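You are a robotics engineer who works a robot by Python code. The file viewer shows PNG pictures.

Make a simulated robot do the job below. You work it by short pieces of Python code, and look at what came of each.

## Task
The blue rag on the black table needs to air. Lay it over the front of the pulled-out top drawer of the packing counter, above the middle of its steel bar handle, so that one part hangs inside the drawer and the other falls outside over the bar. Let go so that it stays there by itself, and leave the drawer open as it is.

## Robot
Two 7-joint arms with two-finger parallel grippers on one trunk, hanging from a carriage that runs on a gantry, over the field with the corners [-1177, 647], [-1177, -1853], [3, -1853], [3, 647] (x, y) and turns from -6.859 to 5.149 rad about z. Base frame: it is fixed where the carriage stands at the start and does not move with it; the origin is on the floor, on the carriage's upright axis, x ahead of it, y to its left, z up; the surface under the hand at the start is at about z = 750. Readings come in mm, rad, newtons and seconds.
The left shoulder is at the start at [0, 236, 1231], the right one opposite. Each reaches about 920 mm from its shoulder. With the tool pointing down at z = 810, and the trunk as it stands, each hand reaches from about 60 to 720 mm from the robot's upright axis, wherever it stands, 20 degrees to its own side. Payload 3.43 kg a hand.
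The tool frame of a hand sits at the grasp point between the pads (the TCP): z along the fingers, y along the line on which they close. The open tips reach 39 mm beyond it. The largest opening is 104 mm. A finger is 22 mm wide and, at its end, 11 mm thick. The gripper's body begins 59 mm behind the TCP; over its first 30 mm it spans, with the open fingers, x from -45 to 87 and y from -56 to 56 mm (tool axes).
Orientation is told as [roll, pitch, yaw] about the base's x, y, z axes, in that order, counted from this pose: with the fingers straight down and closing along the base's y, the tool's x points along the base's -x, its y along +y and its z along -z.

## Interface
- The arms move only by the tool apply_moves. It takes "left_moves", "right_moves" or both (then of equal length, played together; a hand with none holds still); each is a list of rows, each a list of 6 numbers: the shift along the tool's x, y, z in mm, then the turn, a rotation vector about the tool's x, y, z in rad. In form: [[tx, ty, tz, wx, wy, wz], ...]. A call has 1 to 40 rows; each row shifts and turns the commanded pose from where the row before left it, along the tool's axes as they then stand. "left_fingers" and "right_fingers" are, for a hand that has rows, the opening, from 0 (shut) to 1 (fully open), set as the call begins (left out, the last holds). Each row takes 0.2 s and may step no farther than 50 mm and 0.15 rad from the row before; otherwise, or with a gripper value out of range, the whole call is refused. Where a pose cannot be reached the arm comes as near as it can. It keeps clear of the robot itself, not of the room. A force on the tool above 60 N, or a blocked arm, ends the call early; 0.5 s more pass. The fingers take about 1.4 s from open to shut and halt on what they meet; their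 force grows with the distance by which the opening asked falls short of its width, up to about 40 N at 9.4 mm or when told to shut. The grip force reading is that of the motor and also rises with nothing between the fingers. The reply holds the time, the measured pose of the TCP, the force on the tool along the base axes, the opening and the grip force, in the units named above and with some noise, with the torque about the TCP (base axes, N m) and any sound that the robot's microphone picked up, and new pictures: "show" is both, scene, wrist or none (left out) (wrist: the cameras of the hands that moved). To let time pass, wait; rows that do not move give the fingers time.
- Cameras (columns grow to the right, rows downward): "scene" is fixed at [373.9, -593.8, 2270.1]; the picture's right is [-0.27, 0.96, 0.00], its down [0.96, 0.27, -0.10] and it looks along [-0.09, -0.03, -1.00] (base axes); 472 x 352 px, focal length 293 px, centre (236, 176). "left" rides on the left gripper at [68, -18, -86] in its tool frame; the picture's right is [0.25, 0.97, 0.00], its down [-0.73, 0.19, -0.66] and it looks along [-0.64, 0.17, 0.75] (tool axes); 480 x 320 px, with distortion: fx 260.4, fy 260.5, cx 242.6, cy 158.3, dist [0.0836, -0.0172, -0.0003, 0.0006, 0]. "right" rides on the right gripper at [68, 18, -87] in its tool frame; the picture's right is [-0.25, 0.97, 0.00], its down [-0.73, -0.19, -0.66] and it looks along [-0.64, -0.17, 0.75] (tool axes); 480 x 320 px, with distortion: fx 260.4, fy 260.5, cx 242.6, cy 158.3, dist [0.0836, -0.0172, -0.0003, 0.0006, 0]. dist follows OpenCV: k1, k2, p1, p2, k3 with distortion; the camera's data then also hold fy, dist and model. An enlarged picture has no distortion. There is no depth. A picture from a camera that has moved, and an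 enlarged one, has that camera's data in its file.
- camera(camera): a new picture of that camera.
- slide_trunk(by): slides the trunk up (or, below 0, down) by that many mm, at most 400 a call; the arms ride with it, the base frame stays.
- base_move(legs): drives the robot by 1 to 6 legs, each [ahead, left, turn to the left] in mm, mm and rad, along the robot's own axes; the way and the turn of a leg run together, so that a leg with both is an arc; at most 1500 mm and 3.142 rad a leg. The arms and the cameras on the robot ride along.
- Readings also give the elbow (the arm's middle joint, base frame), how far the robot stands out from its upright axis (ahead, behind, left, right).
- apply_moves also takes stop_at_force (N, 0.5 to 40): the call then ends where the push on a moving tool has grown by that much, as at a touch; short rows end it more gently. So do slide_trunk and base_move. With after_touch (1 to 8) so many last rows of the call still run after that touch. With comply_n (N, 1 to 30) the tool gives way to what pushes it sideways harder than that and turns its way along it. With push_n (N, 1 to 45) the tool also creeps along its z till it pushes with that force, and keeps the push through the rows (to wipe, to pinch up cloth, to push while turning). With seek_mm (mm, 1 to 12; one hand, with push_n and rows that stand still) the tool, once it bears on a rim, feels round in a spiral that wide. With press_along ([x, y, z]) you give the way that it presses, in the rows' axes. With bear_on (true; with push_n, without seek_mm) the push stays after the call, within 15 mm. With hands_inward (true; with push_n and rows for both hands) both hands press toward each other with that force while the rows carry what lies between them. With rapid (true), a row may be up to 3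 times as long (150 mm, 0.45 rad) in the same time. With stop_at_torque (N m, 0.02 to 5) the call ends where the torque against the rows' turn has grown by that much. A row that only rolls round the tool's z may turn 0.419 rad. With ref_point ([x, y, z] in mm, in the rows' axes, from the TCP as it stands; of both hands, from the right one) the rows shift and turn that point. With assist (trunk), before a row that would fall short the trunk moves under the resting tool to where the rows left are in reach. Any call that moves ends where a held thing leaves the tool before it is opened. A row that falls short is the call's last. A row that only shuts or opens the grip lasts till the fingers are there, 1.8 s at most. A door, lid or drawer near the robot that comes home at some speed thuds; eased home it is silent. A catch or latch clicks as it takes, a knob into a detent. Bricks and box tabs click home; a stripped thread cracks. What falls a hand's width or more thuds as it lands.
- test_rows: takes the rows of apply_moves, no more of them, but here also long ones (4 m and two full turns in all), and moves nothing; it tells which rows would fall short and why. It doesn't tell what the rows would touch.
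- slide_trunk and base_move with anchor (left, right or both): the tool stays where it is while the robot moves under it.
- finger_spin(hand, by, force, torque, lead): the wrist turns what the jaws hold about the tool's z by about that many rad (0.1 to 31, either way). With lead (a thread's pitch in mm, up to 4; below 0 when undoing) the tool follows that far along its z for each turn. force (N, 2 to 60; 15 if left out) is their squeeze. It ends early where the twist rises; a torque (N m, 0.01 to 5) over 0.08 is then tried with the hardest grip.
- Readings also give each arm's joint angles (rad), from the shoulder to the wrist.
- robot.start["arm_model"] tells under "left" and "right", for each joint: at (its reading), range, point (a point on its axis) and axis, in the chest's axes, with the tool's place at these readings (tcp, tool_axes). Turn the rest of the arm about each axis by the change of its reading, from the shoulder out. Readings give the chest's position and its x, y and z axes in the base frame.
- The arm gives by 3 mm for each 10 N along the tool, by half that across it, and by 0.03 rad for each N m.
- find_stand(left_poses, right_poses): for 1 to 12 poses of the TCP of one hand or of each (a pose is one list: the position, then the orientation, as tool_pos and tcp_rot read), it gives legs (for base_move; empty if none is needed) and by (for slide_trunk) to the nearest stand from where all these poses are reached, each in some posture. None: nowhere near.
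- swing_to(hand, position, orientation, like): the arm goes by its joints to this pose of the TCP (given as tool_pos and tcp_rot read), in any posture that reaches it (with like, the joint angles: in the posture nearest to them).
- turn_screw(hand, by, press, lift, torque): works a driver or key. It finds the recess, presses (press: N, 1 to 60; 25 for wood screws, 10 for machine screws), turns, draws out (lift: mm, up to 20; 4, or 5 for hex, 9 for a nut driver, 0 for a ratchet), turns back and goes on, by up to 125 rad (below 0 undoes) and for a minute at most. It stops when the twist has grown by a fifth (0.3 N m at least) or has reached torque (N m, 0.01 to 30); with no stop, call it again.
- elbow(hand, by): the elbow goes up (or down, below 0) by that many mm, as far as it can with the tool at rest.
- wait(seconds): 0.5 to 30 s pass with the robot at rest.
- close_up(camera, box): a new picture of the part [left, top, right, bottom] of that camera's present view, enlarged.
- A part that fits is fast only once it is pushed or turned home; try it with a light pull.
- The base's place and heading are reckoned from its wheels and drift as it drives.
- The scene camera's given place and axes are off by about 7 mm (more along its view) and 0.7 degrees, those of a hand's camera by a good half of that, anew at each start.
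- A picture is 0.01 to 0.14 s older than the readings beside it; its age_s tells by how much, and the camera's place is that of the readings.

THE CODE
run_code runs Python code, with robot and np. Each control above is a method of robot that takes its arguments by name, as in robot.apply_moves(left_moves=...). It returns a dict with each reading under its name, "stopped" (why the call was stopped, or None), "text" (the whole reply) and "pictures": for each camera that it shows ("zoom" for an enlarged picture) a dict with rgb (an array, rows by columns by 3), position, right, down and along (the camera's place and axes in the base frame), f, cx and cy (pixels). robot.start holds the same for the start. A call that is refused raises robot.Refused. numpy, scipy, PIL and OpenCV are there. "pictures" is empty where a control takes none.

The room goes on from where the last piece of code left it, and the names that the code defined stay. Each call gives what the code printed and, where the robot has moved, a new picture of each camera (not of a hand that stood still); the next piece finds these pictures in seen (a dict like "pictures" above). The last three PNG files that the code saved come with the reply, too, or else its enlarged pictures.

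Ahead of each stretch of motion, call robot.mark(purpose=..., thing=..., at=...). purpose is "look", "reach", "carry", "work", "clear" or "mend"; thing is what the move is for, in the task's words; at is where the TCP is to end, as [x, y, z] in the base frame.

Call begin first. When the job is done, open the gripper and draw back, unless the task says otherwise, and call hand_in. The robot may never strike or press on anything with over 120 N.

Request:
begin()

```text
The code runs in /workdir/runs/start0.
time_s: 0.0
left_tool_pos: [357.3, 314.4, 923.4]
left_tcp_rot: [-0.002, 0.001, -0.001]
left_wrist_force: [-0.1, -1.1, -0.3]
left_moment: [0.02, 0.02, 0.03]
left_grip_width: 104.1
left_gripper_force: 0.1
left_joint angles: [0.218, -0.705, 1.292, 1.475, 1.847, 2.861, 1.628]
left_elbow: [13.0, 239.1, 995.6]
right_tool_pos: [401.7, -36.3, 991.2]
right_tcp_rot: [0.001, 0.0, 0.001]
right_wrist_force: [-0.3, 0.0, 0.1]
right_moment: [0.0, -0.03, 0.0]
right_grip_width: 104.1
right_gripper_force: 0.1
right_joint angles: [-0.461, -0.424, 1.632, 0.853, 1.847, 2.861, 2.307]
right_elbow: [87.9, -193.0, 1062.7]
trunk travel left (down, up): [-244.0, 396.0]
robot x, y, heading: [-0.3, 3.3, -0.0]
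stands out: [465.0, 185.0, 381.0, 343.0]
chest position: [-0.7, 0.6, 1231.5]
chest axes: [[1.0, 0.0, 0.0], [0.0, 1.0, 0.0], [0.0, 0.0, 1.0]]
at 0 s; pictures: scene, right, left
```

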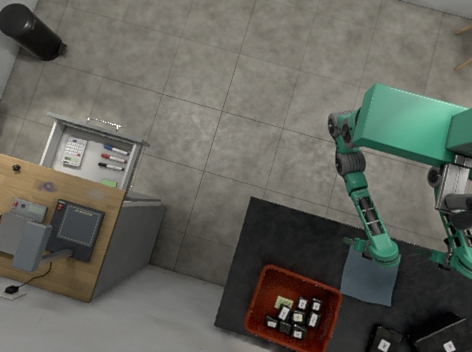

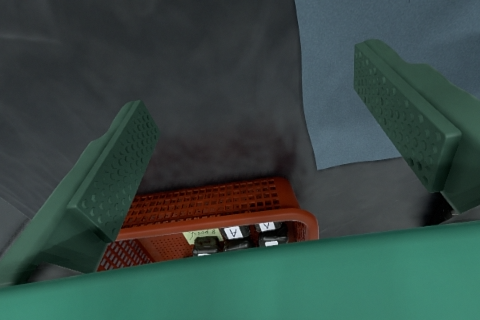

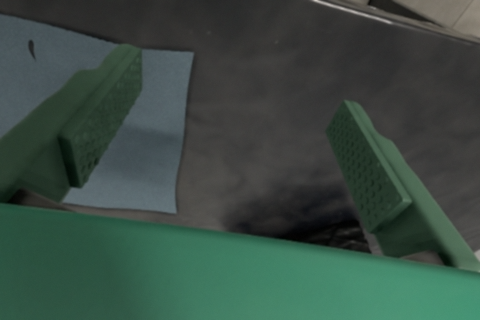

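```python
import numpy as np, json
from PIL import Image
print(robot.start.keys())
for k,p in robot.start['pictures'].items():
    print(k,{a:b for a,b in p.items() if a!='rgb'})
print(robot.start['arm_model'])
z1=robot.close_up(camera='scene',box=[20,90,180,230])
z2=robot.close_up(camera='scene',box=[300,210,440,330])
for z in (z1,z2):
    print(z['text']); p=z['pictures']['zoom']; print({a:b for a,b in p.items() if a!='rgb'},p['rgb'].shape)
```

```text
dict_keys(['stopped', 'text', 'time_s', 'left_tool_pos', 'left_tcp_rot', 'left_wrist_force', 'left_moment', 'left_grip_width', 'left_gripper_force', 'left_joint angles', 'left_elbow', 'right_tool_pos', 'right_tcp_rot', 'right_wrist_force', 'right_moment', 'right_grip_width', 'right_gripper_force', 'right_joint angles', 'right_elbow', 'trunk travel left (down, up)', 'robot x, y, heading', 'stands out', 'chest position', 'chest axes', 'pictures', 'arm_model'])
scene {'position': array([ 373.9, -593.8, 2270.1]), 'right': array([-0.2738,  0.9618,  0.    ]), 'down': array([ 0.9573,  0.2725, -0.0969]), 'along': array([-0.0932, -0.0265, -0.9953]), 'f': 293.4, 'cx': 236.0, 'cy': 176.0, 'age_s': 0.015}
right {'position': array([ 334. ,  -19.9, 1077.2]), 'right': array([2.527e-01, 9.675e-01, 2.000e-04]), 'down': array([ 0.7298, -0.1907,  0.6565]), 'along': array([ 0.6353, -0.1658, -0.7543]), 'f': 260.4, 'cx': 242.6, 'cy': 158.3, 'fy': 260.5, 'dist': array([ 0.0836, -0.0172, -0.0003,  0.0006,  0.    ]), 'model': 'radial', 'age_s': 0.04}
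left {'position': array([ 287.8,  297.2, 1011.6]), 'right': array([-2.534e-01,  9.673e-01,  3.000e-04]), 'down': array([0.7301, 0.191 , 0.6561]), 'along': array([ 0.6347,  0.1666, -0.7547]), 'f': 260.4, 'cx': 242.6, 'cy': 158.3, 'fy': 260.5, 'dist': array([ 0.0836, -0.0172, -0.0003,  0.0006,  0.    ]), 'model': 'radial', 'age_s': 0.033}
{'left': {'at': [0.21799, -0.70529, 1.29154, 1.47393, 1.84691, 2.8599, 1.62892], 'range': [[-1.8675, 1.8675], [-1.15192, 2.16421], [-0.45379, 1.65806], [0.03491, 2.56563], [-2.86234, 2.86234], [-2.86234, 2.86234], [-3.00197, 3.00197]], 'point': [[0.0, 235.9, 102.8], [0.0, 235.9, 0.0], [-102.3, 213.2, -123.1], [15.5, 239.3, -237.1], [136.6, 266.2, -213.5], [357.3, 315.0, -93.1], [357.3, 315.0, -163.1]], 'axis': [[0.0, 0.0, 1.0], [0.2162, -0.9763, 0.0], [0.2162, -0.9763, 0.0], [0.2162, -0.9763, 0.0], [-0.8617, -0.1908, -0.4701], [-0.8644, 0.0504, 0.5002], [0.0, 0.0, 1.0]], 'slides': [False, False, False, False, False, False, False], 'tcp': [357.3, 315.0, -307.6], 'tool_axes': [[-1.0, 0.0002, 0.0], [0.0002, 1.0, 0.0], [0.0, 0.0, -1.0]]}, 'right': {'at': [-0.46007, -0.42499, 1.63136, 0.85382, 1.84708, 2.8599, 2.30715], 'range': [[-1.8675, 1.8675], [-1.15192, 2.16421], [-0.45379, 1.65806], [0.03491, 2.56563], [-2.86234, 2.86234], [-2.86234, 2.86234], [-3.00197, 3.00197]], 'point': [[0.0, -235.9, 102.8], [0.0, -235.9, 0.0], [-59.7, -265.5, -147.3], [87.6, -192.5, -169.9], [198.7, -137.4, -146.3], [401.3, -37.1, -25.9], [401.3, -37.1, -95.9]], 'axis': [[0.0, 0.0, -1.0], [0.4439, -0.8961, 0.0], [0.4439, -0.8961, 0.0], [0.4439, -0.8961, 0.0], [0.7908, 0.3918, 0.4702], [0.6417, 0.5815, -0.5001], [0.0, 0.0001, -1.0]], 'slides': [False, False, False, False, False, False, False], 'tcp': [401.3, -37.1, -240.4], 'tool_axes': [[-1.0, 0.0002, 0.0], [0.0002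, 1.0, 0.0001], [0.0, 0.0001, -1.0]]}}
2.51 times; it has an f, cx and cy of its own
{'position': array([ 373.9, -593.8, 2270.1]), 'right': array([-0.2738,  0.9618,  0.    ]), 'down': array([ 0.9573,  0.2725, -0.0969]), 'along': array([-0.0932, -0.0265, -0.9953]), 'f': 737.8, 'cx': 577.9, 'cy': 216.2, 'age_s': 0.015} (352, 472, 3)
2.93 times; it has an f, cx and cy of its own
{'position': array([ 373.9, -593.8, 2270.1]), 'right': array([-0.2738,  0.9618,  0.    ]), 'down': array([ 0.9573,  0.2725, -0.0969]), 'along': array([-0.0932, -0.0265, -0.9953]), 'f': 860.7, 'cx': -157.1, 'cy': -99.7, 'age_s': 0.015} (352, 472, 3)
at 0 s; pictures: 002_zoom.png, 003_zoom.png
```

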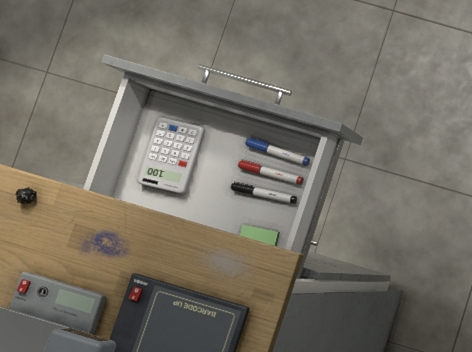

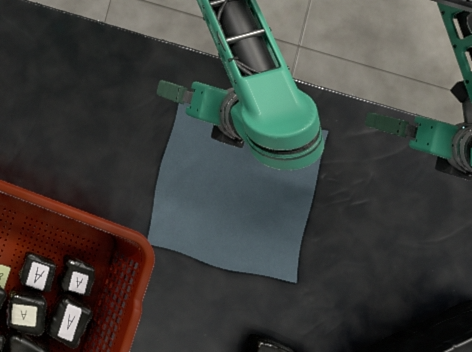

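```python
import cv2
def ray(p,u,v):
    if p.get('dist') is not None:
        K=np.array([[p['f'],0,p['cx']],[0,p['fy'],p['cy']],[0,0,1.]])
        x,y=cv2.undistortPoints(np.array([[[u,v]]],float),K,np.array(p['dist']))[0,0]
    else:
        x,y=(u-p['cx'])/p['f'],(v-p['cy'])/p['f']
    d=p['along']+x*p['right']+y*p['down']
    return np.array(p['position'],float),d/np.linalg.norm(d)
def atz(p,u,v,z):
    o,d=ray(p,u,v); return o+d*(z-o[2])/d[2]
def proj(p,X):
    d=np.array(X,float)-p['position']; c=np.array([d@p['right'],d@p['down'],d@p['along']])
    x,y=c[0]/c[2],c[1]/c[2]
    if p.get('dist') is not None:
        k1,k2,p1,p2,k3=p['dist']; r2=x*x+y*y; s=1+k1*r2+k2*r2*r2
        x,y=x*s+2*p1*x*y+p2*(r2+2*x*x),y*s+p1*(r2+2*y*y)+2*p2*x*y
    return np.array([p['cx']+p['f']*x,p['cy']+p.get('fy',p['f'])*y])
def tri(obs):
    A=np.zeros((3,3));b=np.zeros(3)
    for p,u,v in obs:
        o,d=ray(p,u,v);M=np.eye(3)-np.outer(d,d);A+=M;b+=M@o
    X=np.linalg.solve(A,b)
    return X,[np.round(proj(p,X)-[u,v],1) for p,u,v in obs]
np.set_printoptions(precision=1,suppress=True)
Z1=z1['pictures']['zoom'];Z2=z2['pictures']['zoom']
P0=robot.start['pictures']
for uv in [(148,243),(297,283),(327,131),(178,104)]:
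    print('scene',uv,atz(Z2,*uv,750))
for uv in [(317,169),(296,0)]: print('right',atz(P0['right'],*uv,750))
for uv in [(194,52),(176,213),(0,15)]: print('left',atz(P0['left'],*uv,750))
print(tri([(Z2,297,283),(P0['left'],176,213)]))
print(tri([(Z2,327,131),(P0['left'],194,52)]))
print(tri([(Z2,148,243),(P0['right'],317,169)]))
for z in (700,800,850,900):
    print(z,[atz(Z1,*uv,z) for uv in [(103,58),(362,139),(199,66),(292,92),(305,254),(0,164)]])
z3=robot.close_up(camera='scene',box=[75,105,155,165])
z4=robot.close_up(camera='scene',box=[105,130,205,310])
z5=robot.close_up(camera='scene',box=[0,0,236,176])
```

```text
scene (148, 243) [654.6  28.  750. ]
scene (297, 283) [649.1 287.6 750. ]
scene (327, 131) [387.9 280.7 750. ]
scene (178, 104) [413.9  21.9 750. ]
right [665.4  25.5 750. ]
right [407.2  19.9 750. ]
left [387.5 274.6 750. ]
left [648.  280.7 750. ]
left [402.7 111.3 750. ]
(array([647.2, 282.9, 752.9]), [array([-1.5, -1.3]), array([1.2, 1.4])])
(array([386.5, 275.9, 756.6]), [array([-0.4, -0.9]), array([0.6, 1.8])])
(array([652.4,  23.3, 762.5]), [array([0.2, 0.2]), array([-0.3, -0.1])])
700 [array([  177. , -1728.1,   700. ]), array([  193.4, -1130. ,   700. ]), array([  136.6, -1520.7,   700. ]), array([  136.1, -1307.6,   700. ]), array([  463.6, -1171.9,   700. ]), array([  458.9, -1863.2,   700. ])]
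800 [array([  189.5, -1655.8,   800. ]), array([  204.9, -1095.9,   800. ]), array([  151.7, -1461.6,   800. ]), array([  151.3, -1262.1,   800. ]), array([  457.8, -1135.1,   800. ]), array([  453.5, -1782.3,   800. ])]
850 [array([  195.8, -1619.7,   850. ]), array([  210.7, -1078.8,   850. ]), array([  159.2, -1432.1,   850. ]), array([  158.8, -1239.4,   850. ]), array([  455. , -1116.7,   850. ]), array([  450.8, -1741.9,   850. ])]
900 [array([  202.1, -1583.6,   900. ]), array([  216.4, -1061.7,   900. ]), array([  166.8, -1402.6,   900. ]), array([  166.4, -1216.7,   900. ]), array([  452.1, -1098.3,   900. ]), array([  448.1, -1701.5,   900. ])]
at 0 s; pictures: 004_zoom.png, 005_zoom.png, 006_zoom.png
```

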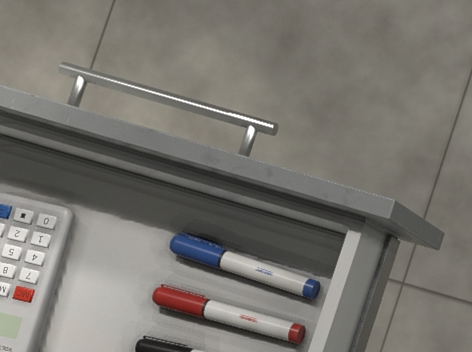

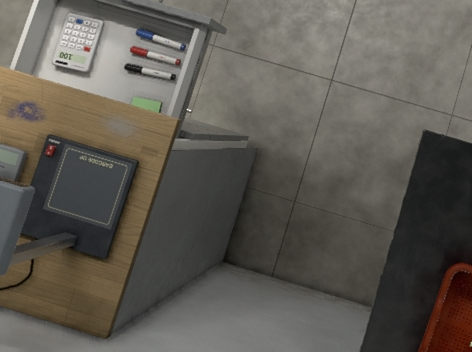

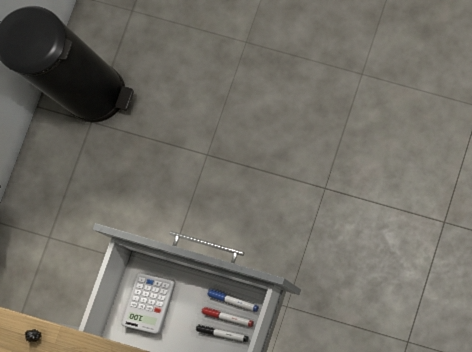

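```python
Z3=z3['pictures']['zoom'];Z4=z4['pictures']['zoom'];Z5=z5['pictures']['zoom']
print('floor front',atz(Z4,258,148,0),'floor back',atz(Z4,223,262,0))
for z in (800,850,900,950):
    print(z,'top front',atz(Z4,180,120,z),'top back',atz(Z4,110,338,z))
    print('   front top corners',atz(Z3,395,199,z),atz(Z3,388,220,z),'bottom',atz(Z3,444,233,z-150),atz(Z3,440,250,z-150))
za=robot.close_up(camera='scene',box=[110,120,170,220])
zb=robot.close_up(camera='scene',box=[35,100,115,160])
zc=robot.close_up(camera='scene',box=[330,235,410,315])
for nm,z in (('a',za),('b',zb),('c',zc)):
    Image.fromarray(z['pictures']['zoom']['rgb']).resize((944,704),Image.LANCZOS).save(f'z{nm}.png')
```

```text
floor front [  529.  -1107.8     0. ] floor back [  984.5 -1108.2     0. ]
800 top front [  460.8 -1139.9   800. ] top back [ 1020.6 -1140.1   800. ]
   front top corners [  184.7 -1145.2   800. ] [  204.  -1145.4   800. ] bottom [  184.1 -1146.4   650. ] [  200.8 -1145.1   650. ]
850 top front [  457.9 -1121.4   850. ] top back [  998.6 -1121.5   850. ]
   front top corners [  191.1 -1126.4   850. ] [  209.8 -1126.6   850. ] bottom [  189.9 -1129.3   700. ] [  206.2 -1128.1   700. ]
900 top front [  454.9 -1102.8   900. ] top back [  976.6 -1103.    900. ]
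   front top corners [  197.6 -1107.7   900. ] [  215.6 -1107.9   900. ] bottom [  195.8 -1112.3   750. ] [  211.5 -1111.1   750. ]
950 top front [  452.  -1084.2   950. ] top back [  954.6 -1084.4   950. ]
   front top corners [  204.  -1088.9   950. ] [  221.3 -1089.1   950. ] bottom [  201.6 -1095.2   800. ] [  216.9 -1094.1   800. ]
at 0 s; pictures: za.png, zb.png, zc.png
```

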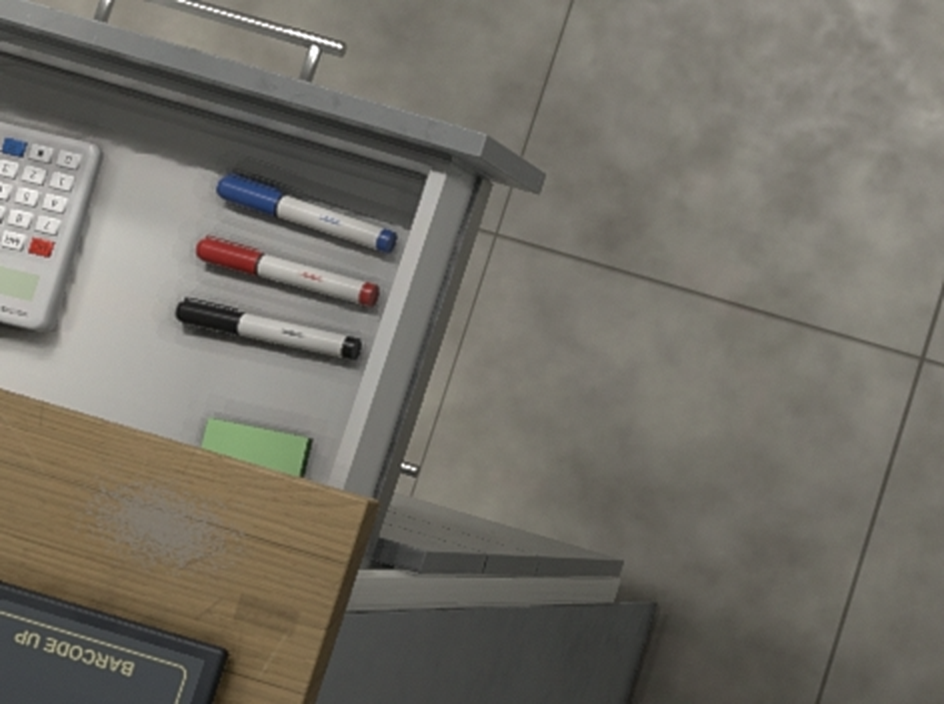

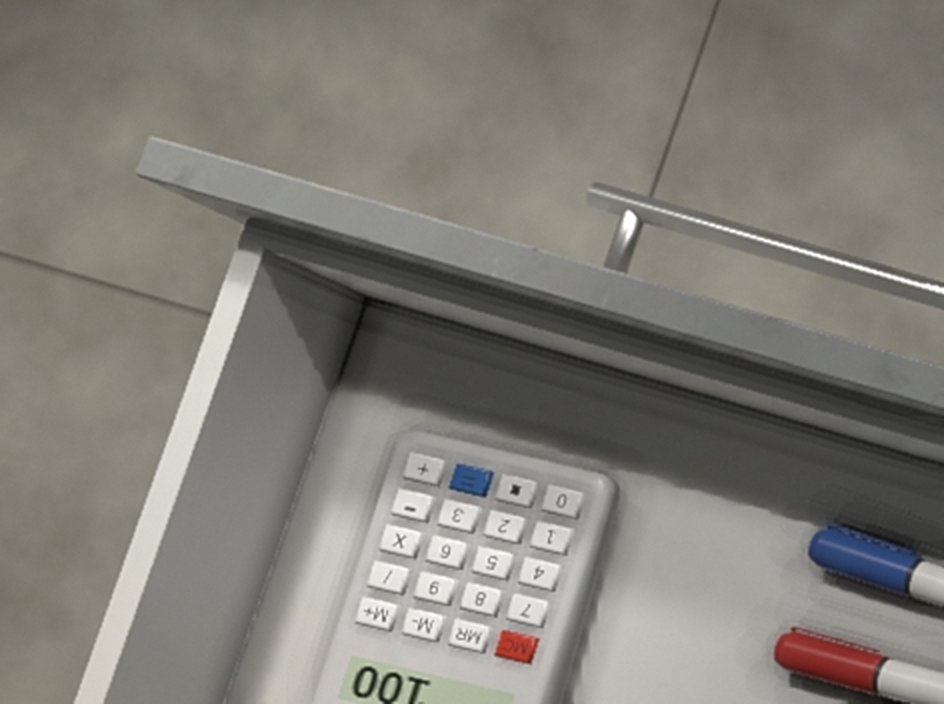

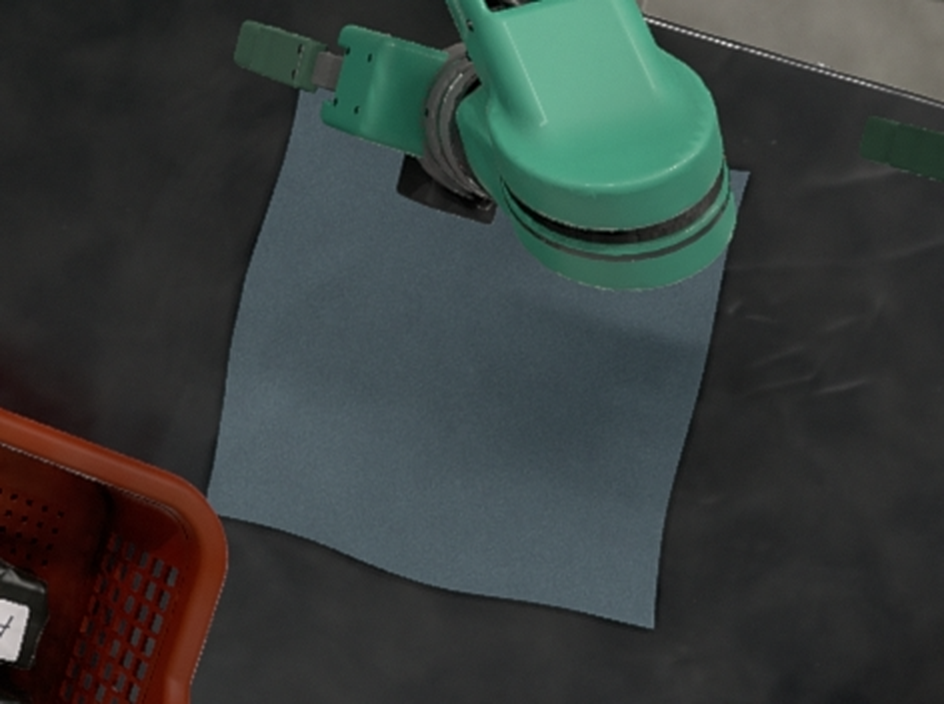

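```python
from scipy.spatial.transform import Rotation as Rot, Slerp
R0=np.diag([-1.,1,-1])
def Rof(rpy): return Rot.from_euler('xyz',rpy).as_matrix()@R0
def pose(r,h): return np.array(r[h+'_tool_pos'],float),Rof(r[h+'_tcp_rot'])
def rows_from(p,R,poses):
    out=[]
    for q,Q in poses:
        out.append([float(a) for a in np.r_[R.T@(q-p),Rot.from_matrix(R.T@Q).as_rotvec()]]);p,R=q,Q
    return out
def ease(n):
    s=np.arange(1,n+1)/n; return s*s*(3-2*s)
def line(p,R,q,Q,n):
    w=Rot.from_matrix(R.T@Q).as_rotvec()
    return [(p+(np.array(q,float)-p)*s,R@Rot.from_rotvec(w*s).as_matrix()) for s in ease(n)]
ZC=zc['pictures']['zoom']
print([atz(ZC,u/2,v/2,752) for u,v in [(749,172),(654,629),(222,516),(300,92),(228,350),(700,380)]])
print([atz(P0['left'],u,v,752) for u,v in [(194,52),(150,49),(110,43),(60,28),(0,15),(186,130)]])
QG=Rof([0,0,-np.pi/2]); print(QG)
last=robot.start
pl,Rl=pose(last,'left');pr,Rr=pose(last,'right')
L=rows_from(pl,Rl,line(pl,Rl,[421,246,840],QG,17));Rw=rows_from(pr,Rr,line(pr,Rr,[433,50,840],QG,17))
t=robot.test_rows(left_moves=L+[[0,0,55,0,0,0],[0,0,-200,0,0,0],[0,0,-180,0,0,0]],right_moves=Rw+[[0,0,55,0,0,0],[0,0,-200,0,0,0],[0,0,-180,0,0,0]]);print(t['text'])
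```

```text
[array([386.7, 281.5, 752. ]), array([649. , 285.8, 752. ]), array([655.8,  35.7, 752. ]), array([413.5,  22.2, 752. ]), array([565.7,  17. , 752. ]), array([508.1, 280.3, 752. ])]
[array([386.7, 274.8, 752. ]), array([395.1, 234.2, 752. ]), array([399.7, 198.8, 752. ]), array([398.7, 158.1, 752. ]), array([401.8, 112.7, 752. ]), array([479.8, 277.3, 752. ])]
[[-0.  1.  0.]
 [ 1.  0.  0.]
 [ 0.  0. -1.]]
left hand would fall short: row 20 (row 20: joint 3, 6 at its end (1 is at the shoulder); short by 182.0 mm and 0.0 rad; the last pose is in reach with the trunk moved by 200.0 mm; with assist the robot looks for a place from which the rows are in reach)
right hand would fall short: row 8, 9, 10, 11, 12, 13, 14, 15, 16, 17, 18, 19, 20 (row 8: joint 6, 7 at its end (1 is at the shoulder); short by 7.0 mm and 0.07 rad; the last pose is in reach with the trunk moved by 100.0 mm; with assist the robot looks for a place from which the rows are in reach)
at 0 s; pictures: scene
```

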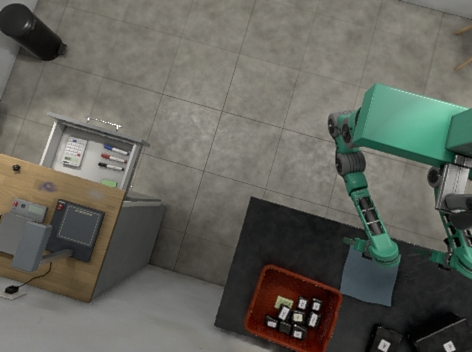

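```python
QL=Rof([0,0,-np.pi/2]);QR=Rof([0,0,np.pi/2])
for z in (820,900): print([atz(P0['scene'],u,v,z) for u,v in [(265,264),(342,291),(251,196)]])
L=rows_from(pl,Rl,line(pl,Rl,[421,246,840],QL,17));Rw=rows_from(pr,Rr,line(pr,Rr,[433,52,840],QR,17))
ex=[[0,0,55,0,0,0],[0,0,-100,0,0,0],[0,0,-100,0,0,0]]
t=robot.test_rows(left_moves=L+ex,right_moves=Rw+ex);print(t['text'])
print(np.abs(np.array(L)).max(0),np.abs(np.array(Rw))[:,5].max())
```

```text
[array([ 610.1, -381. ,  820. ]), array([630.9,   6.6, 820. ]), array([ 313.2, -534.1,  820. ])]
[array([ 597.1, -392.8,  900. ]), array([616.7, -26.6, 900. ]), array([ 316.5, -537.4,  900. ])]
every row is in reach
[8.2 3.6 7.4 0.  0.  0.1] 0.13835166858537404
at 0 s; pictures: scene
```

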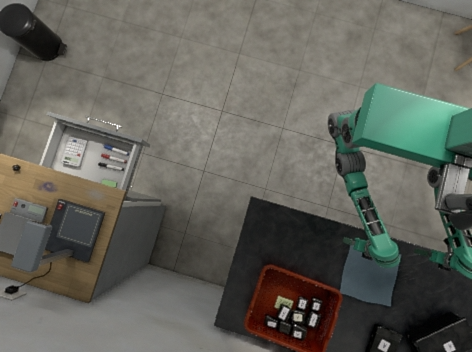

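```python
robot.mark(purpose='reach',thing='blue rag',at=[427,150,790])
last=robot.apply_moves(left_moves=L,right_moves=Rw,left_fingers=0.46,right_fingers=0.46,show='both')
print(last['text'])
P1=last['pictures']
cmd={'left':(np.array([421,246,840.]),QL),'right':(np.array([433,52,840.]),QR)}
```

```text
time_s: 4.2
left_tool_pos: [420.8, 247.8, 840.6]
left_tcp_rot: [-0.001, 0.002, -1.566]
left_wrist_force: [-0.6, 0.3, -0.2]
left_moment: [-0.01, 0.01, -0.01]
left_grip_width: 47.9
left_gripper_force: 0.0
left_joint angles: [0.026, -0.559, 1.265, 1.117, 2.297, 2.302, 0.707]
left_elbow: [47.5, 238.2, 998.2]
right_tool_pos: [430.7, 51.2, 839.0]
right_tcp_rot: [0.001, 0.002, 1.572]
right_wrist_force: [0.0, 0.4, 0.6]
right_moment: [0.01, 0.0, 0.02]
right_grip_width: 47.8
right_gripper_force: 0.1
right_joint angles: [-0.586, -0.11, 1.164, 0.686, 2.382, 2.169, 1.401]
right_elbow: [118.9, -155.5, 1026.5]
left joints allow a turn about the tool's z of: [3.84, -2.443]
right joints allow a turn about the tool's z of: [1.745, -4.538]
trunk travel left (down, up): [-244.0, 396.0]
robot x, y, heading: [-0.3, 3.3, -0.0]
stands out: [488.0, 161.0, 343.0, 334.0]
chest position: [-0.1, 0.0, 1233.6]
chest axes: [[1.0, 0.0, -0.0001], [0.0, 1.0, 0.0], [0.0001, 0.0, 1.0]]
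at 4 s; pictures: scene, right, left
```

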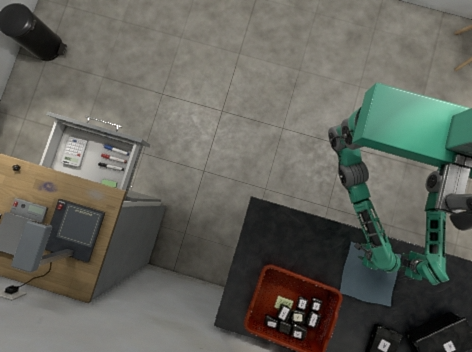

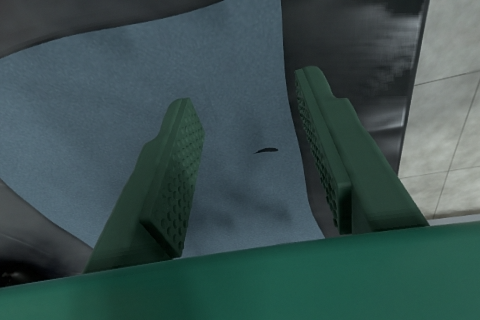

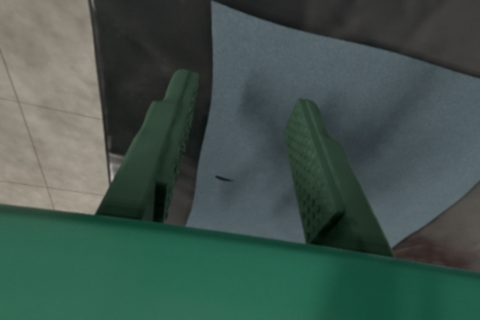

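```python
print('spot',tri([(P1['right'],267,150.5),(P1['left'],224,178.5),(P0['left'],31.5,48.5)]))
print('corner',tri([(P1['left'],211.5,1.5),(P0['left'],194,52),(ZC,749/2,172/2)]))
print('R edge',[atz(P1['right'],u,v,752) for u,v in [(281,2),(283,50),(288,100),(300,150),(310,205),(325,237)]])
print('R side',[atz(P1['right'],u,v,752) for u,v in [(222,1),(150,20),(70,36)]])
print('L edge',[atz(P1['left'],u,v,752) for u,v in [(211.5,1.5),(213,50),(211,100),(200,160),(187,226)]])
print('L side',[atz(P1['left'],u,v,752) for u,v in [(290,27),(370,45)]])
for h in ('left','right'):
    p,R=pose(last,h)
    im=P1[h]['rgb'].copy()
    for dz,c in ((39,(255,0,0)),(50,(255,255,0)),(0,(0,255,255))):
        for sy in (-24,24):
            for sx in (-11,11):
                u=proj(P1[h],p+R@[sx,sy,dz]);cv2.circle(im,tuple(int(round(a)) for a in u),1,c,-1)
    Image.fromarray(im).resize((960,640),Image.LANCZOS).save(h+'_o.png')
zz=robot.close_up(camera='right',box=[227,120,307,180]);Image.fromarray(zz['pictures']['zoom']['rgb']).save('spot.png')
```

```text
spot (array([429.4, 129.5, 746.3]), [array([-0.6, -1.1]), array([-2.5,  1.9]), array([4.3, 2.4])])
corner (array([388.6, 277.9, 753.9]), [array([-7.8,  0.1]), array([2.8, 3.6]), array([-2.5,  1. ])])
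R edge [array([400.1,  21.1, 752. ]), array([402.8,  47.2, 752. ]), array([404.5,  83.1, 752. ]), array([401.3, 132.8, 752. ]), array([399.9, 209. , 752. ]), array([388.7, 272.1, 752. ])]
R side [array([432.4,  12. , 752. ]), array([476.5,  10.8, 752. ]), array([527.4,   7.7, 752. ])]
L edge [array([392.8, 278.7, 752. ]), array([398.4, 252.8, 752. ]), array([403.4, 217.2, 752. ]), array([404.5, 156. , 752. ]), array([406. ,  52.5, 752. ])]
L side [array([441.5, 278. , 752. ]), array([494.4, 280.4, 752. ])]
at 4 s; pictures: left_o.png, right_o.png, spot.png
```

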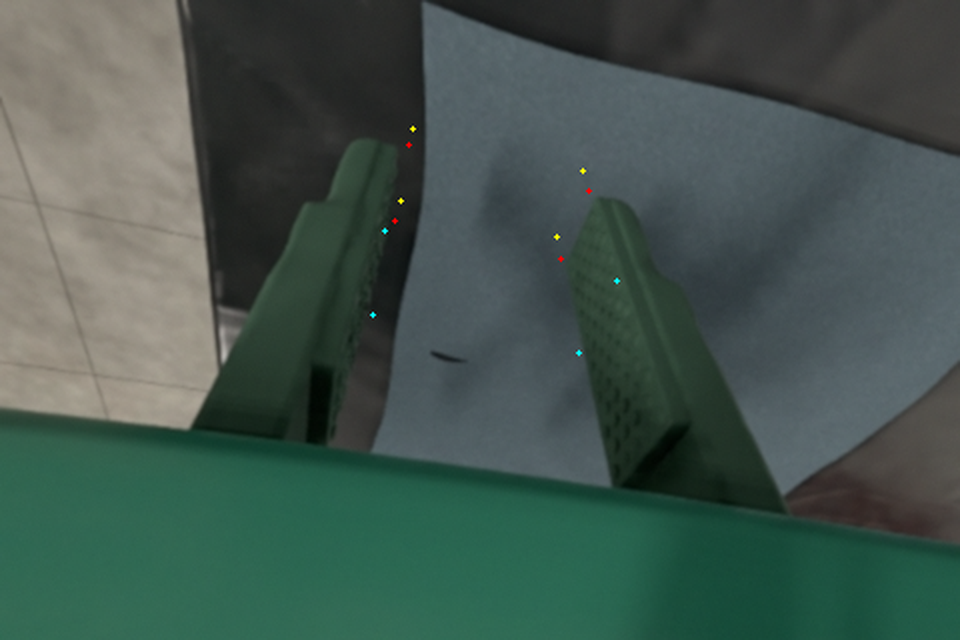

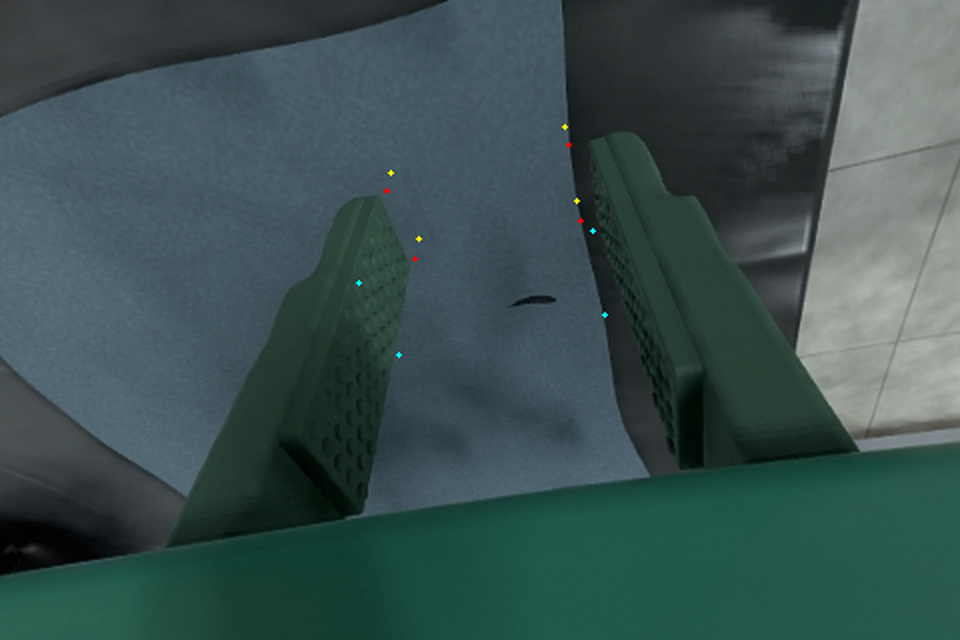

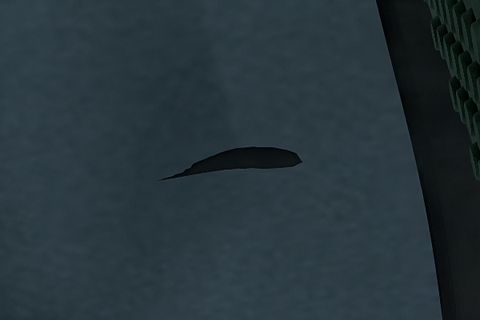

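```python
def go(tl=None,tr=None,n=8,**kw):
    global last
    a={}
    for h,t in (('left',tl),('right',tr)):
        if t is not None:
            p,R=cmd[h]; q=np.array(t[0],float); Q=t[1]
            a[h+'_moves']=rows_from(p,R,line(p,R,q,Q,n))
    last=robot.apply_moves(**a,**kw)
    for h,t in (('left',tl),('right',tr)):
        if t is not None: cmd[h]=(np.array(t[0],float),t[1]) if not last['stopped'] else pose(last,h)
    return last
def brief(r):
    print('t',r['time_s'],'stopped',r['stopped'])
    for h in ('left','right'):
        if h+'_tool_pos' in r: print(h,r[h+'_tool_pos'],r[h+'_tcp_rot'],'F',r[h+'_wrist_force'],'w',r[h+'_grip_width'],'g',r[h+'_gripper_force'])
robot.mark(purpose='reach',thing='blue rag',at=[436,148,790])
brief(go(([433,245,798],QL),([441,50,799],QR),n=5,show='none'))
Z=[[0,0,0,0,0,0]]
last=robot.apply_moves(left_moves=Z*6,right_moves=Z*6,push_n=5,show='both');print(last['text'])
```

```text
t 5.7 stopped None
left [433.2, 246.5, 796.8] [-0.001, 0.002, -1.566] F [0.2, -0.2, 1.4] w 47.9 g 0.0
right [440.0, 51.1, 799.4] [0.002, 0.002, 1.57] F [0.3, -1.3, -0.3] w 47.8 g 0.2
time_s: 7.4
left_tool_pos: [432.3, 245.4, 784.9]
left_tcp_rot: [-0.001, 0.002, -1.566]
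left_wrist_force: [-0.1, 0.0, 0.4]
left_mean force: [0.03, 0.04, 0.32]
left_moment: [0.01, -0.01, -0.02]
left_grip_width: 47.9
left_gripper_force: 0.0
left_joint angles: [0.023, -0.459, 1.105, 1.07, 2.407, 2.129, 0.82]
left_elbow: [54.8, 237.8, 980.6]
right_tool_pos: [439.4, 49.5, 785.5]
right_tcp_rot: [0.002, 0.002, 1.57]
right_wrist_force: [-0.2, -0.1, -0.1]
right_mean force: [-0.19, -0.01, -0.06]
right_moment: [-0.05, 0.03, -0.02]
right_grip_width: 47.8
right_gripper_force: 0.1
right_joint angles: [-0.578, -0.051, 1.018, 0.672, 2.471, 2.014, 1.48]
right_elbow: [124.7, -154.2, 1007.9]
left joints allow a turn about the tool's z of: [3.84, -2.269]
right joints allow a turn about the tool's z of: [1.571, -4.538]
trunk travel left (down, up): [-244.0, 396.0]
robot x, y, heading: [-0.3, 3.3, -0.0]
stands out: [497.0, 146.0, 342.0, 334.0]
chest position: [-0.0, 0.0, 1233.6]
chest axes: [[1.0, 0.0, 0.0], [0.0, 1.0, 0.0], [0.0, 0.0, 1.0]]
at 7 s; pictures: scene, right, left
```

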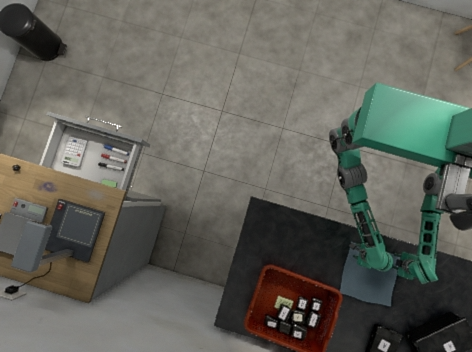

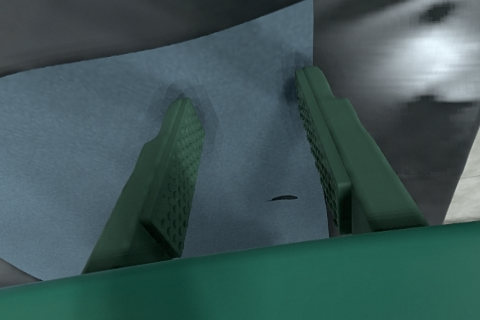

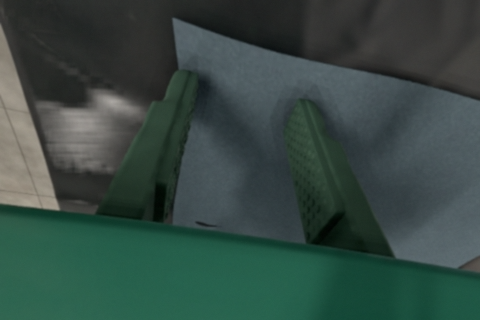

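```python
P2=last['pictures']
print('spot',tri([(P1['right'],267,150.5),(P1['left'],224,178.5),(P2['right'],284,198),(P2['left'],207,224)]))
print('corner',tri([(P1['left'],211.5,1.5),(P0['left'],194,52),(P2['left'],172.5,17.5)]))
last=robot.apply_moves(left_moves=Z*6,right_moves=Z*6,push_n=5,show='wrist');brief(last);print(last['left_mean force'],last['right_mean force'])
```

```text
spot (array([430.9, 131.7, 746.2]), [array([-1.8,  1.1]), array([-0.6,  0.6]), array([-2.3,  0.1]), array([-3.4, -1.5])])
corner (array([392.1, 274.4, 737.5]), [array([-0.3,  2.4]), array([0.9, 0.1]), array([ 0.3, -1. ])])
t 8.8 stopped None
left [434.1, 247.7, 779.9] [-0.001, 0.002, -1.566] F [0.2, -0.7, 4.4] w 47.9 g 0.1
right [441.0, 50.8, 781.5] [0.001, 0.001, 1.57] F [0.1, 0.1, 4.6] w 47.6 g 0.0
[-0.6, -0.22, 3.07] [-0.28, 0.13, 2.06]
at 9 s; pictures: scene, right, left
```

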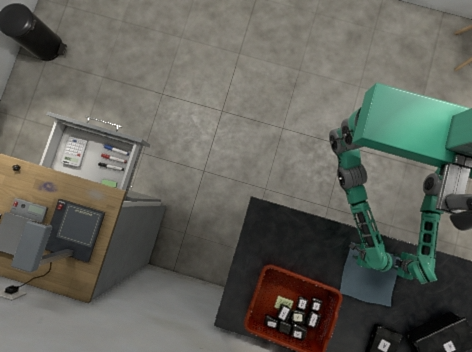

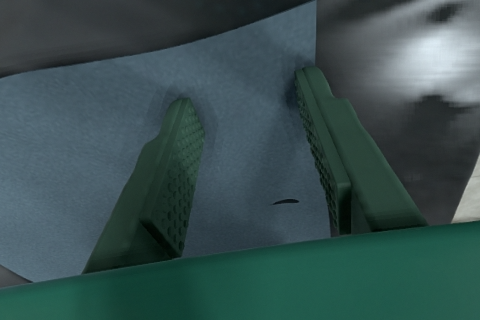

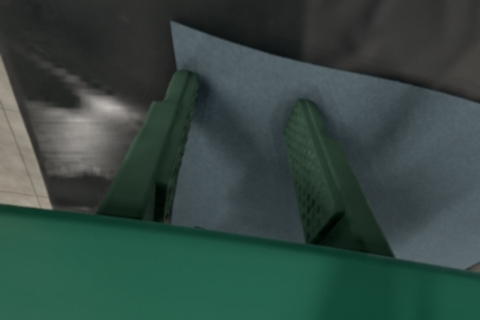

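```python
robot.mark(purpose='work',thing='blue rag',at=[437,149,781])
last=robot.apply_moves(left_moves=Z*8,right_moves=Z*8,left_fingers=0,right_fingers=0,push_n=5,show='both');brief(last)
zz=robot.close_up(camera='scene',box=[330,235,410,315])
```

```text
t 12.8 stopped None
left [435.3, 246.1, 773.8] [0.005, 0.003, -1.57] F [0.3, -0.9, 4.8] w 2.1 g 40.5
right [440.8, 50.2, 772.6] [-0.001, 0.001, 1.572] F [-0.6, 0.6, 3.9] w 1.9 g 40.1
at 13 s; pictures: scene, right, left, 023_zoom.png
```

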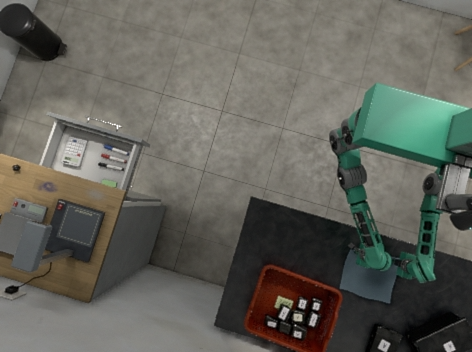

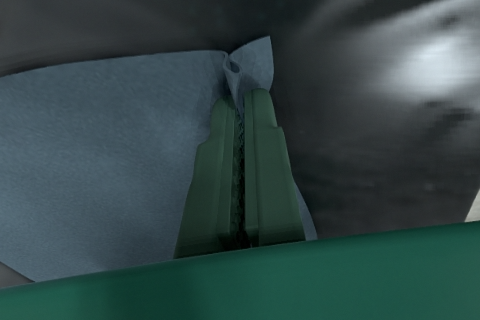

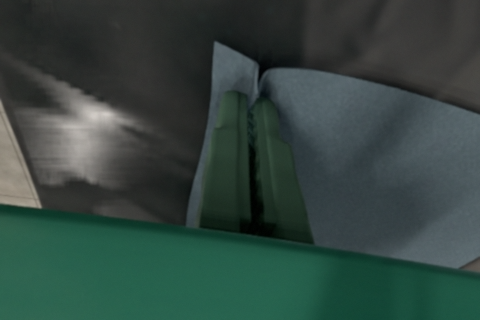

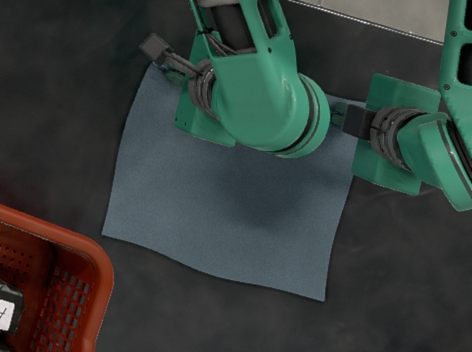

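```python
cmd={'left':(pose(last,'left')[0],QL),'right':(pose(last,'right')[0],QR)}
robot.mark(purpose='carry',thing='blue rag',at=[437,148,1135])
brief(go(([437,245,935],QL),([437,51,935],QR),n=10,show='none'))
if not last['stopped'] and min(last['left_grip_width'],last['right_grip_width'])>0.5:
    last=robot.slide_trunk(by=200);print(last['text'])
```

```text
t 15.3 stopped None
left [434.7, 244.6, 932.3] [0.001, 0.005, -1.569] F [-0.6, -0.4, 0.1] w 2.1 g 39.7
right [436.3, 49.4, 930.0] [0.002, 0.004, 1.57] F [-0.5, -0.4, 0.1] w 1.9 g 39.6
time_s: 18.3
left_tool_pos: [435.2, 244.4, 1132.9]
left_tcp_rot: [0.001, 0.005, -1.569]
left_wrist_force: [-0.5, -0.2, 0.2]
left_moment: [-0.02, 0.02, 0.0]
left_grip_width: 2.1
left_gripper_force: 40.3
left_joint angles: [0.017, -0.531, 1.529, 0.976, 2.079, 2.594, 0.494]
left_elbow: [75.2, 236.8, 1234.5]
right_tool_pos: [435.2, 49.9, 1130.6]
right_tcp_rot: [0.001, 0.004, 1.57]
right_wrist_force: [-0.2, 0.4, 0.7]
right_moment: [0.01, -0.01, 0.02]
right_grip_width: 1.9
right_gripper_force: 40.4
right_joint angles: [-0.579, -0.08, 1.374, 0.604, 2.197, 2.443, 1.21]
right_elbow: [128.9, -153.5, 1260.3]
trunk travel left (down, up): [-444.0, 196.0]
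robot x, y, heading: [-0.3, 3.3, -0.0]
stands out: [497.0, 155.0, 340.0, 334.0]
chest position: [-0.6, 0.3, 1428.0]
chest axes: [[1.0, 0.0, 0.0], [0.0, 1.0, 0.0], [0.0, 0.0, 1.0]]
at 18 s; pictures: scene, right, left
```

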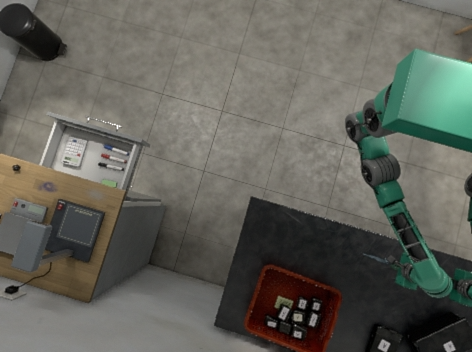

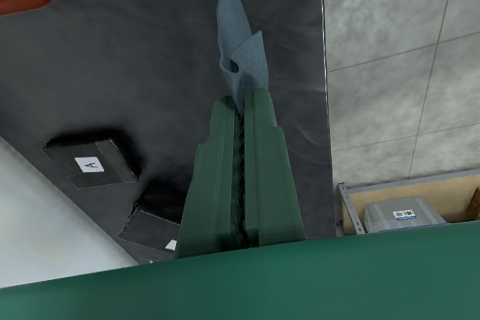

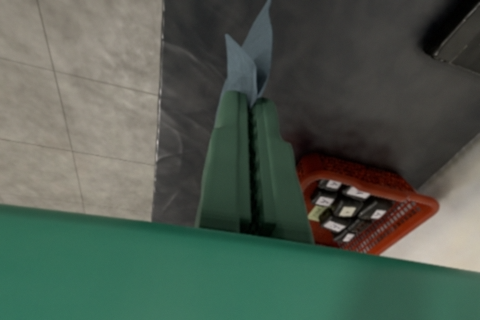

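```python
P3=seen
zz=robot.close_up(camera='scene',box=[350,230,430,290]);ZD=zz['pictures']['zoom']
Image.fromarray(ZD['rgb']).resize((944,704),Image.LANCZOS).save('zd.png')
for z in (850,900,950): print(z,proj(ZD,[437,15,z])*2)
ZA=za['pictures']['zoom'];ZB=zb['pictures']['zoom']
for z in (840,860,880):
    print(z,[atz(ZA,u/2,v/2,z) for u,v in [(487,134),(479,155)]],[atz(ZB,u/2,v/2,z) for u,v in [(150,136),(137,175)]])
for z in (760,780,800):
    print(z,atz(ZA,345/2,47/2,z),atz(ZB,589/2,193/2,z))
for z in (720,740,760):
    print(z,'floor corner',atz(ZB,340/2,378/2,z),'rim',atz(ZB,262/2,250/2,z+100),'calc',atz(ZB,615/2,480/2,z),'marker',atz(ZA,230/2,175/2,z))
```

```text
850 [ 71.2 266.9]
900 [123.3 287.9]
950 [179.5 310.4]
840 [array([  190.3, -1129.8,   840. ]), array([  206.2, -1130.7,   840. ])] [array([  186.7, -1627.4,   840. ]), array([  204.3, -1627. ,   840. ])]
860 [array([  192.9, -1122.3,   860. ]), array([  208.5, -1123.2,   860. ])] [array([  189.3, -1612.9,   860. ]), array([  206.7, -1612.6,   860. ])]
880 [array([  195.5, -1114.8,   880. ]), array([  210.9, -1115.7,   880. ])] [array([  191.9, -1598.5,   880. ]), array([  209. , -1598.1,   880. ])]
760 [  146.1 -1281.8   760. ] [  147.  -1486.6   760. ]
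780 [  149.1 -1272.7   780. ] [  150.  -1474.8   780. ]
800 [  152.1 -1263.6   800. ] [  153. -1463.   800.]
720 floor corner [  254.8 -1592.2   720. ] rim [  218.5 -1578.6   820. ] calc [  265.4 -1455.5   720. ] marker [  258.8 -1353.5   720. ]
740 floor corner [  256.4 -1579.3   740. ] rim [  220.6 -1565.    840. ] calc [  266.8 -1444.4   740. ] marker [  260.3 -1343.7   740. ]
760 floor corner [  257.9 -1566.4   760. ] rim [  222.8 -1551.4   860. ] calc [  268.2 -1433.3   760. ] marker [  261.8 -1333.9   760. ]
at 19 s; pictures: zd.png
```

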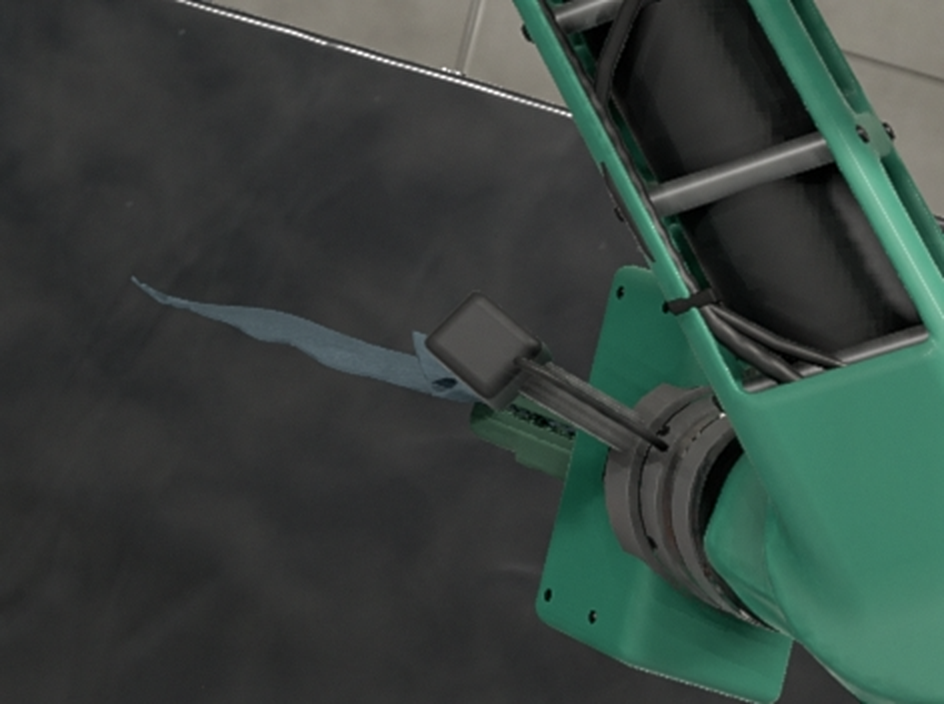

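```python
robot.mark(purpose='carry',thing='blue rag',at=[242,-1338,1132])
last=robot.base_move(legs=[[-193,-1486,0]]);print(last['text'])
```

```text
time_s: 26.1
left_tool_pos: [227.5, -1260.8, 1131.9]
left_tcp_rot: [0.002, 0.005, -1.594]
left_wrist_force: [-0.1, -0.4, -0.3]
left_moment: [-0.01, 0.0, 0.04]
left_grip_width: 2.1
left_gripper_force: 39.7
left_joint angles: [0.017, -0.532, 1.531, 0.976, 2.077, 2.594, 0.494]
left_elbow: [-132.5, -1257.8, 1231.9]
right_tool_pos: [223.6, -1456.0, 1131.3]
right_tcp_rot: [0.002, 0.002, 1.545]
right_wrist_force: [-0.6, -0.2, -1.0]
right_moment: [0.02, -0.01, 0.01]
right_grip_width: 1.9
right_gripper_force: 40.0
right_joint angles: [-0.579, -0.08, 1.374, 0.604, 2.197, 2.443, 1.208]
right_elbow: [-88.7, -1648.3, 1258.8]
trunk travel left (down, up): [-442.0, 198.0]
robot x, y, heading: [-213.1, -1495.4, -0.024]
stands out: [497.0, 155.0, 340.0, 334.0]
chest position: [-214.8, -1493.4, 1430.2]
chest axes: [[0.9997, -0.0248, -0.0004], [0.0248, 0.9997, -0.0004], [0.0004, 0.0004, 1.0]]
at 26 s; pictures: scene, right, left
```

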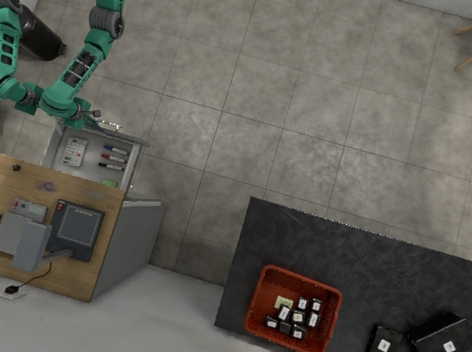

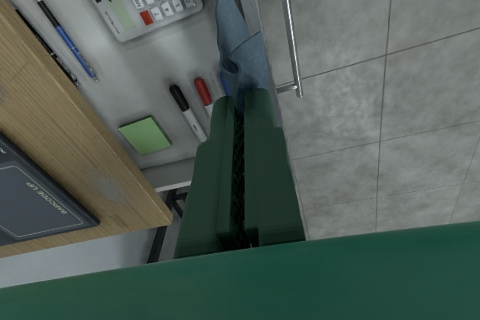

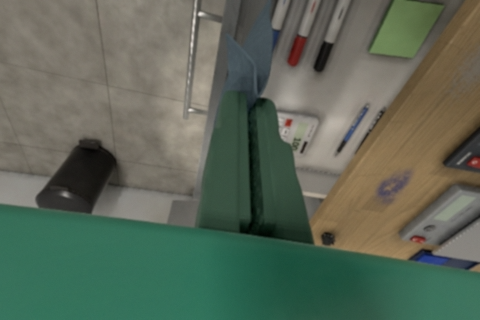

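```python
P4=dict(seen)
def zoom(cam,box,name):
    z=robot.close_up(camera=cam,box=box)['pictures']['zoom']
    h,w=z['rgb'].shape[:2]
    Image.fromarray(z['rgb']).resize((w*2,h*2),Image.LANCZOS).save(name+'.png'); return z
ZL=zoom('left',[130,0,370,160],'zl');ZR=zoom('right',[110,0,350,160],'zr');ZS=zoom('scene',[40,90,160,180],'zs')
```

```text
at 27 s; pictures: zl.png, zr.png, zs.png
```

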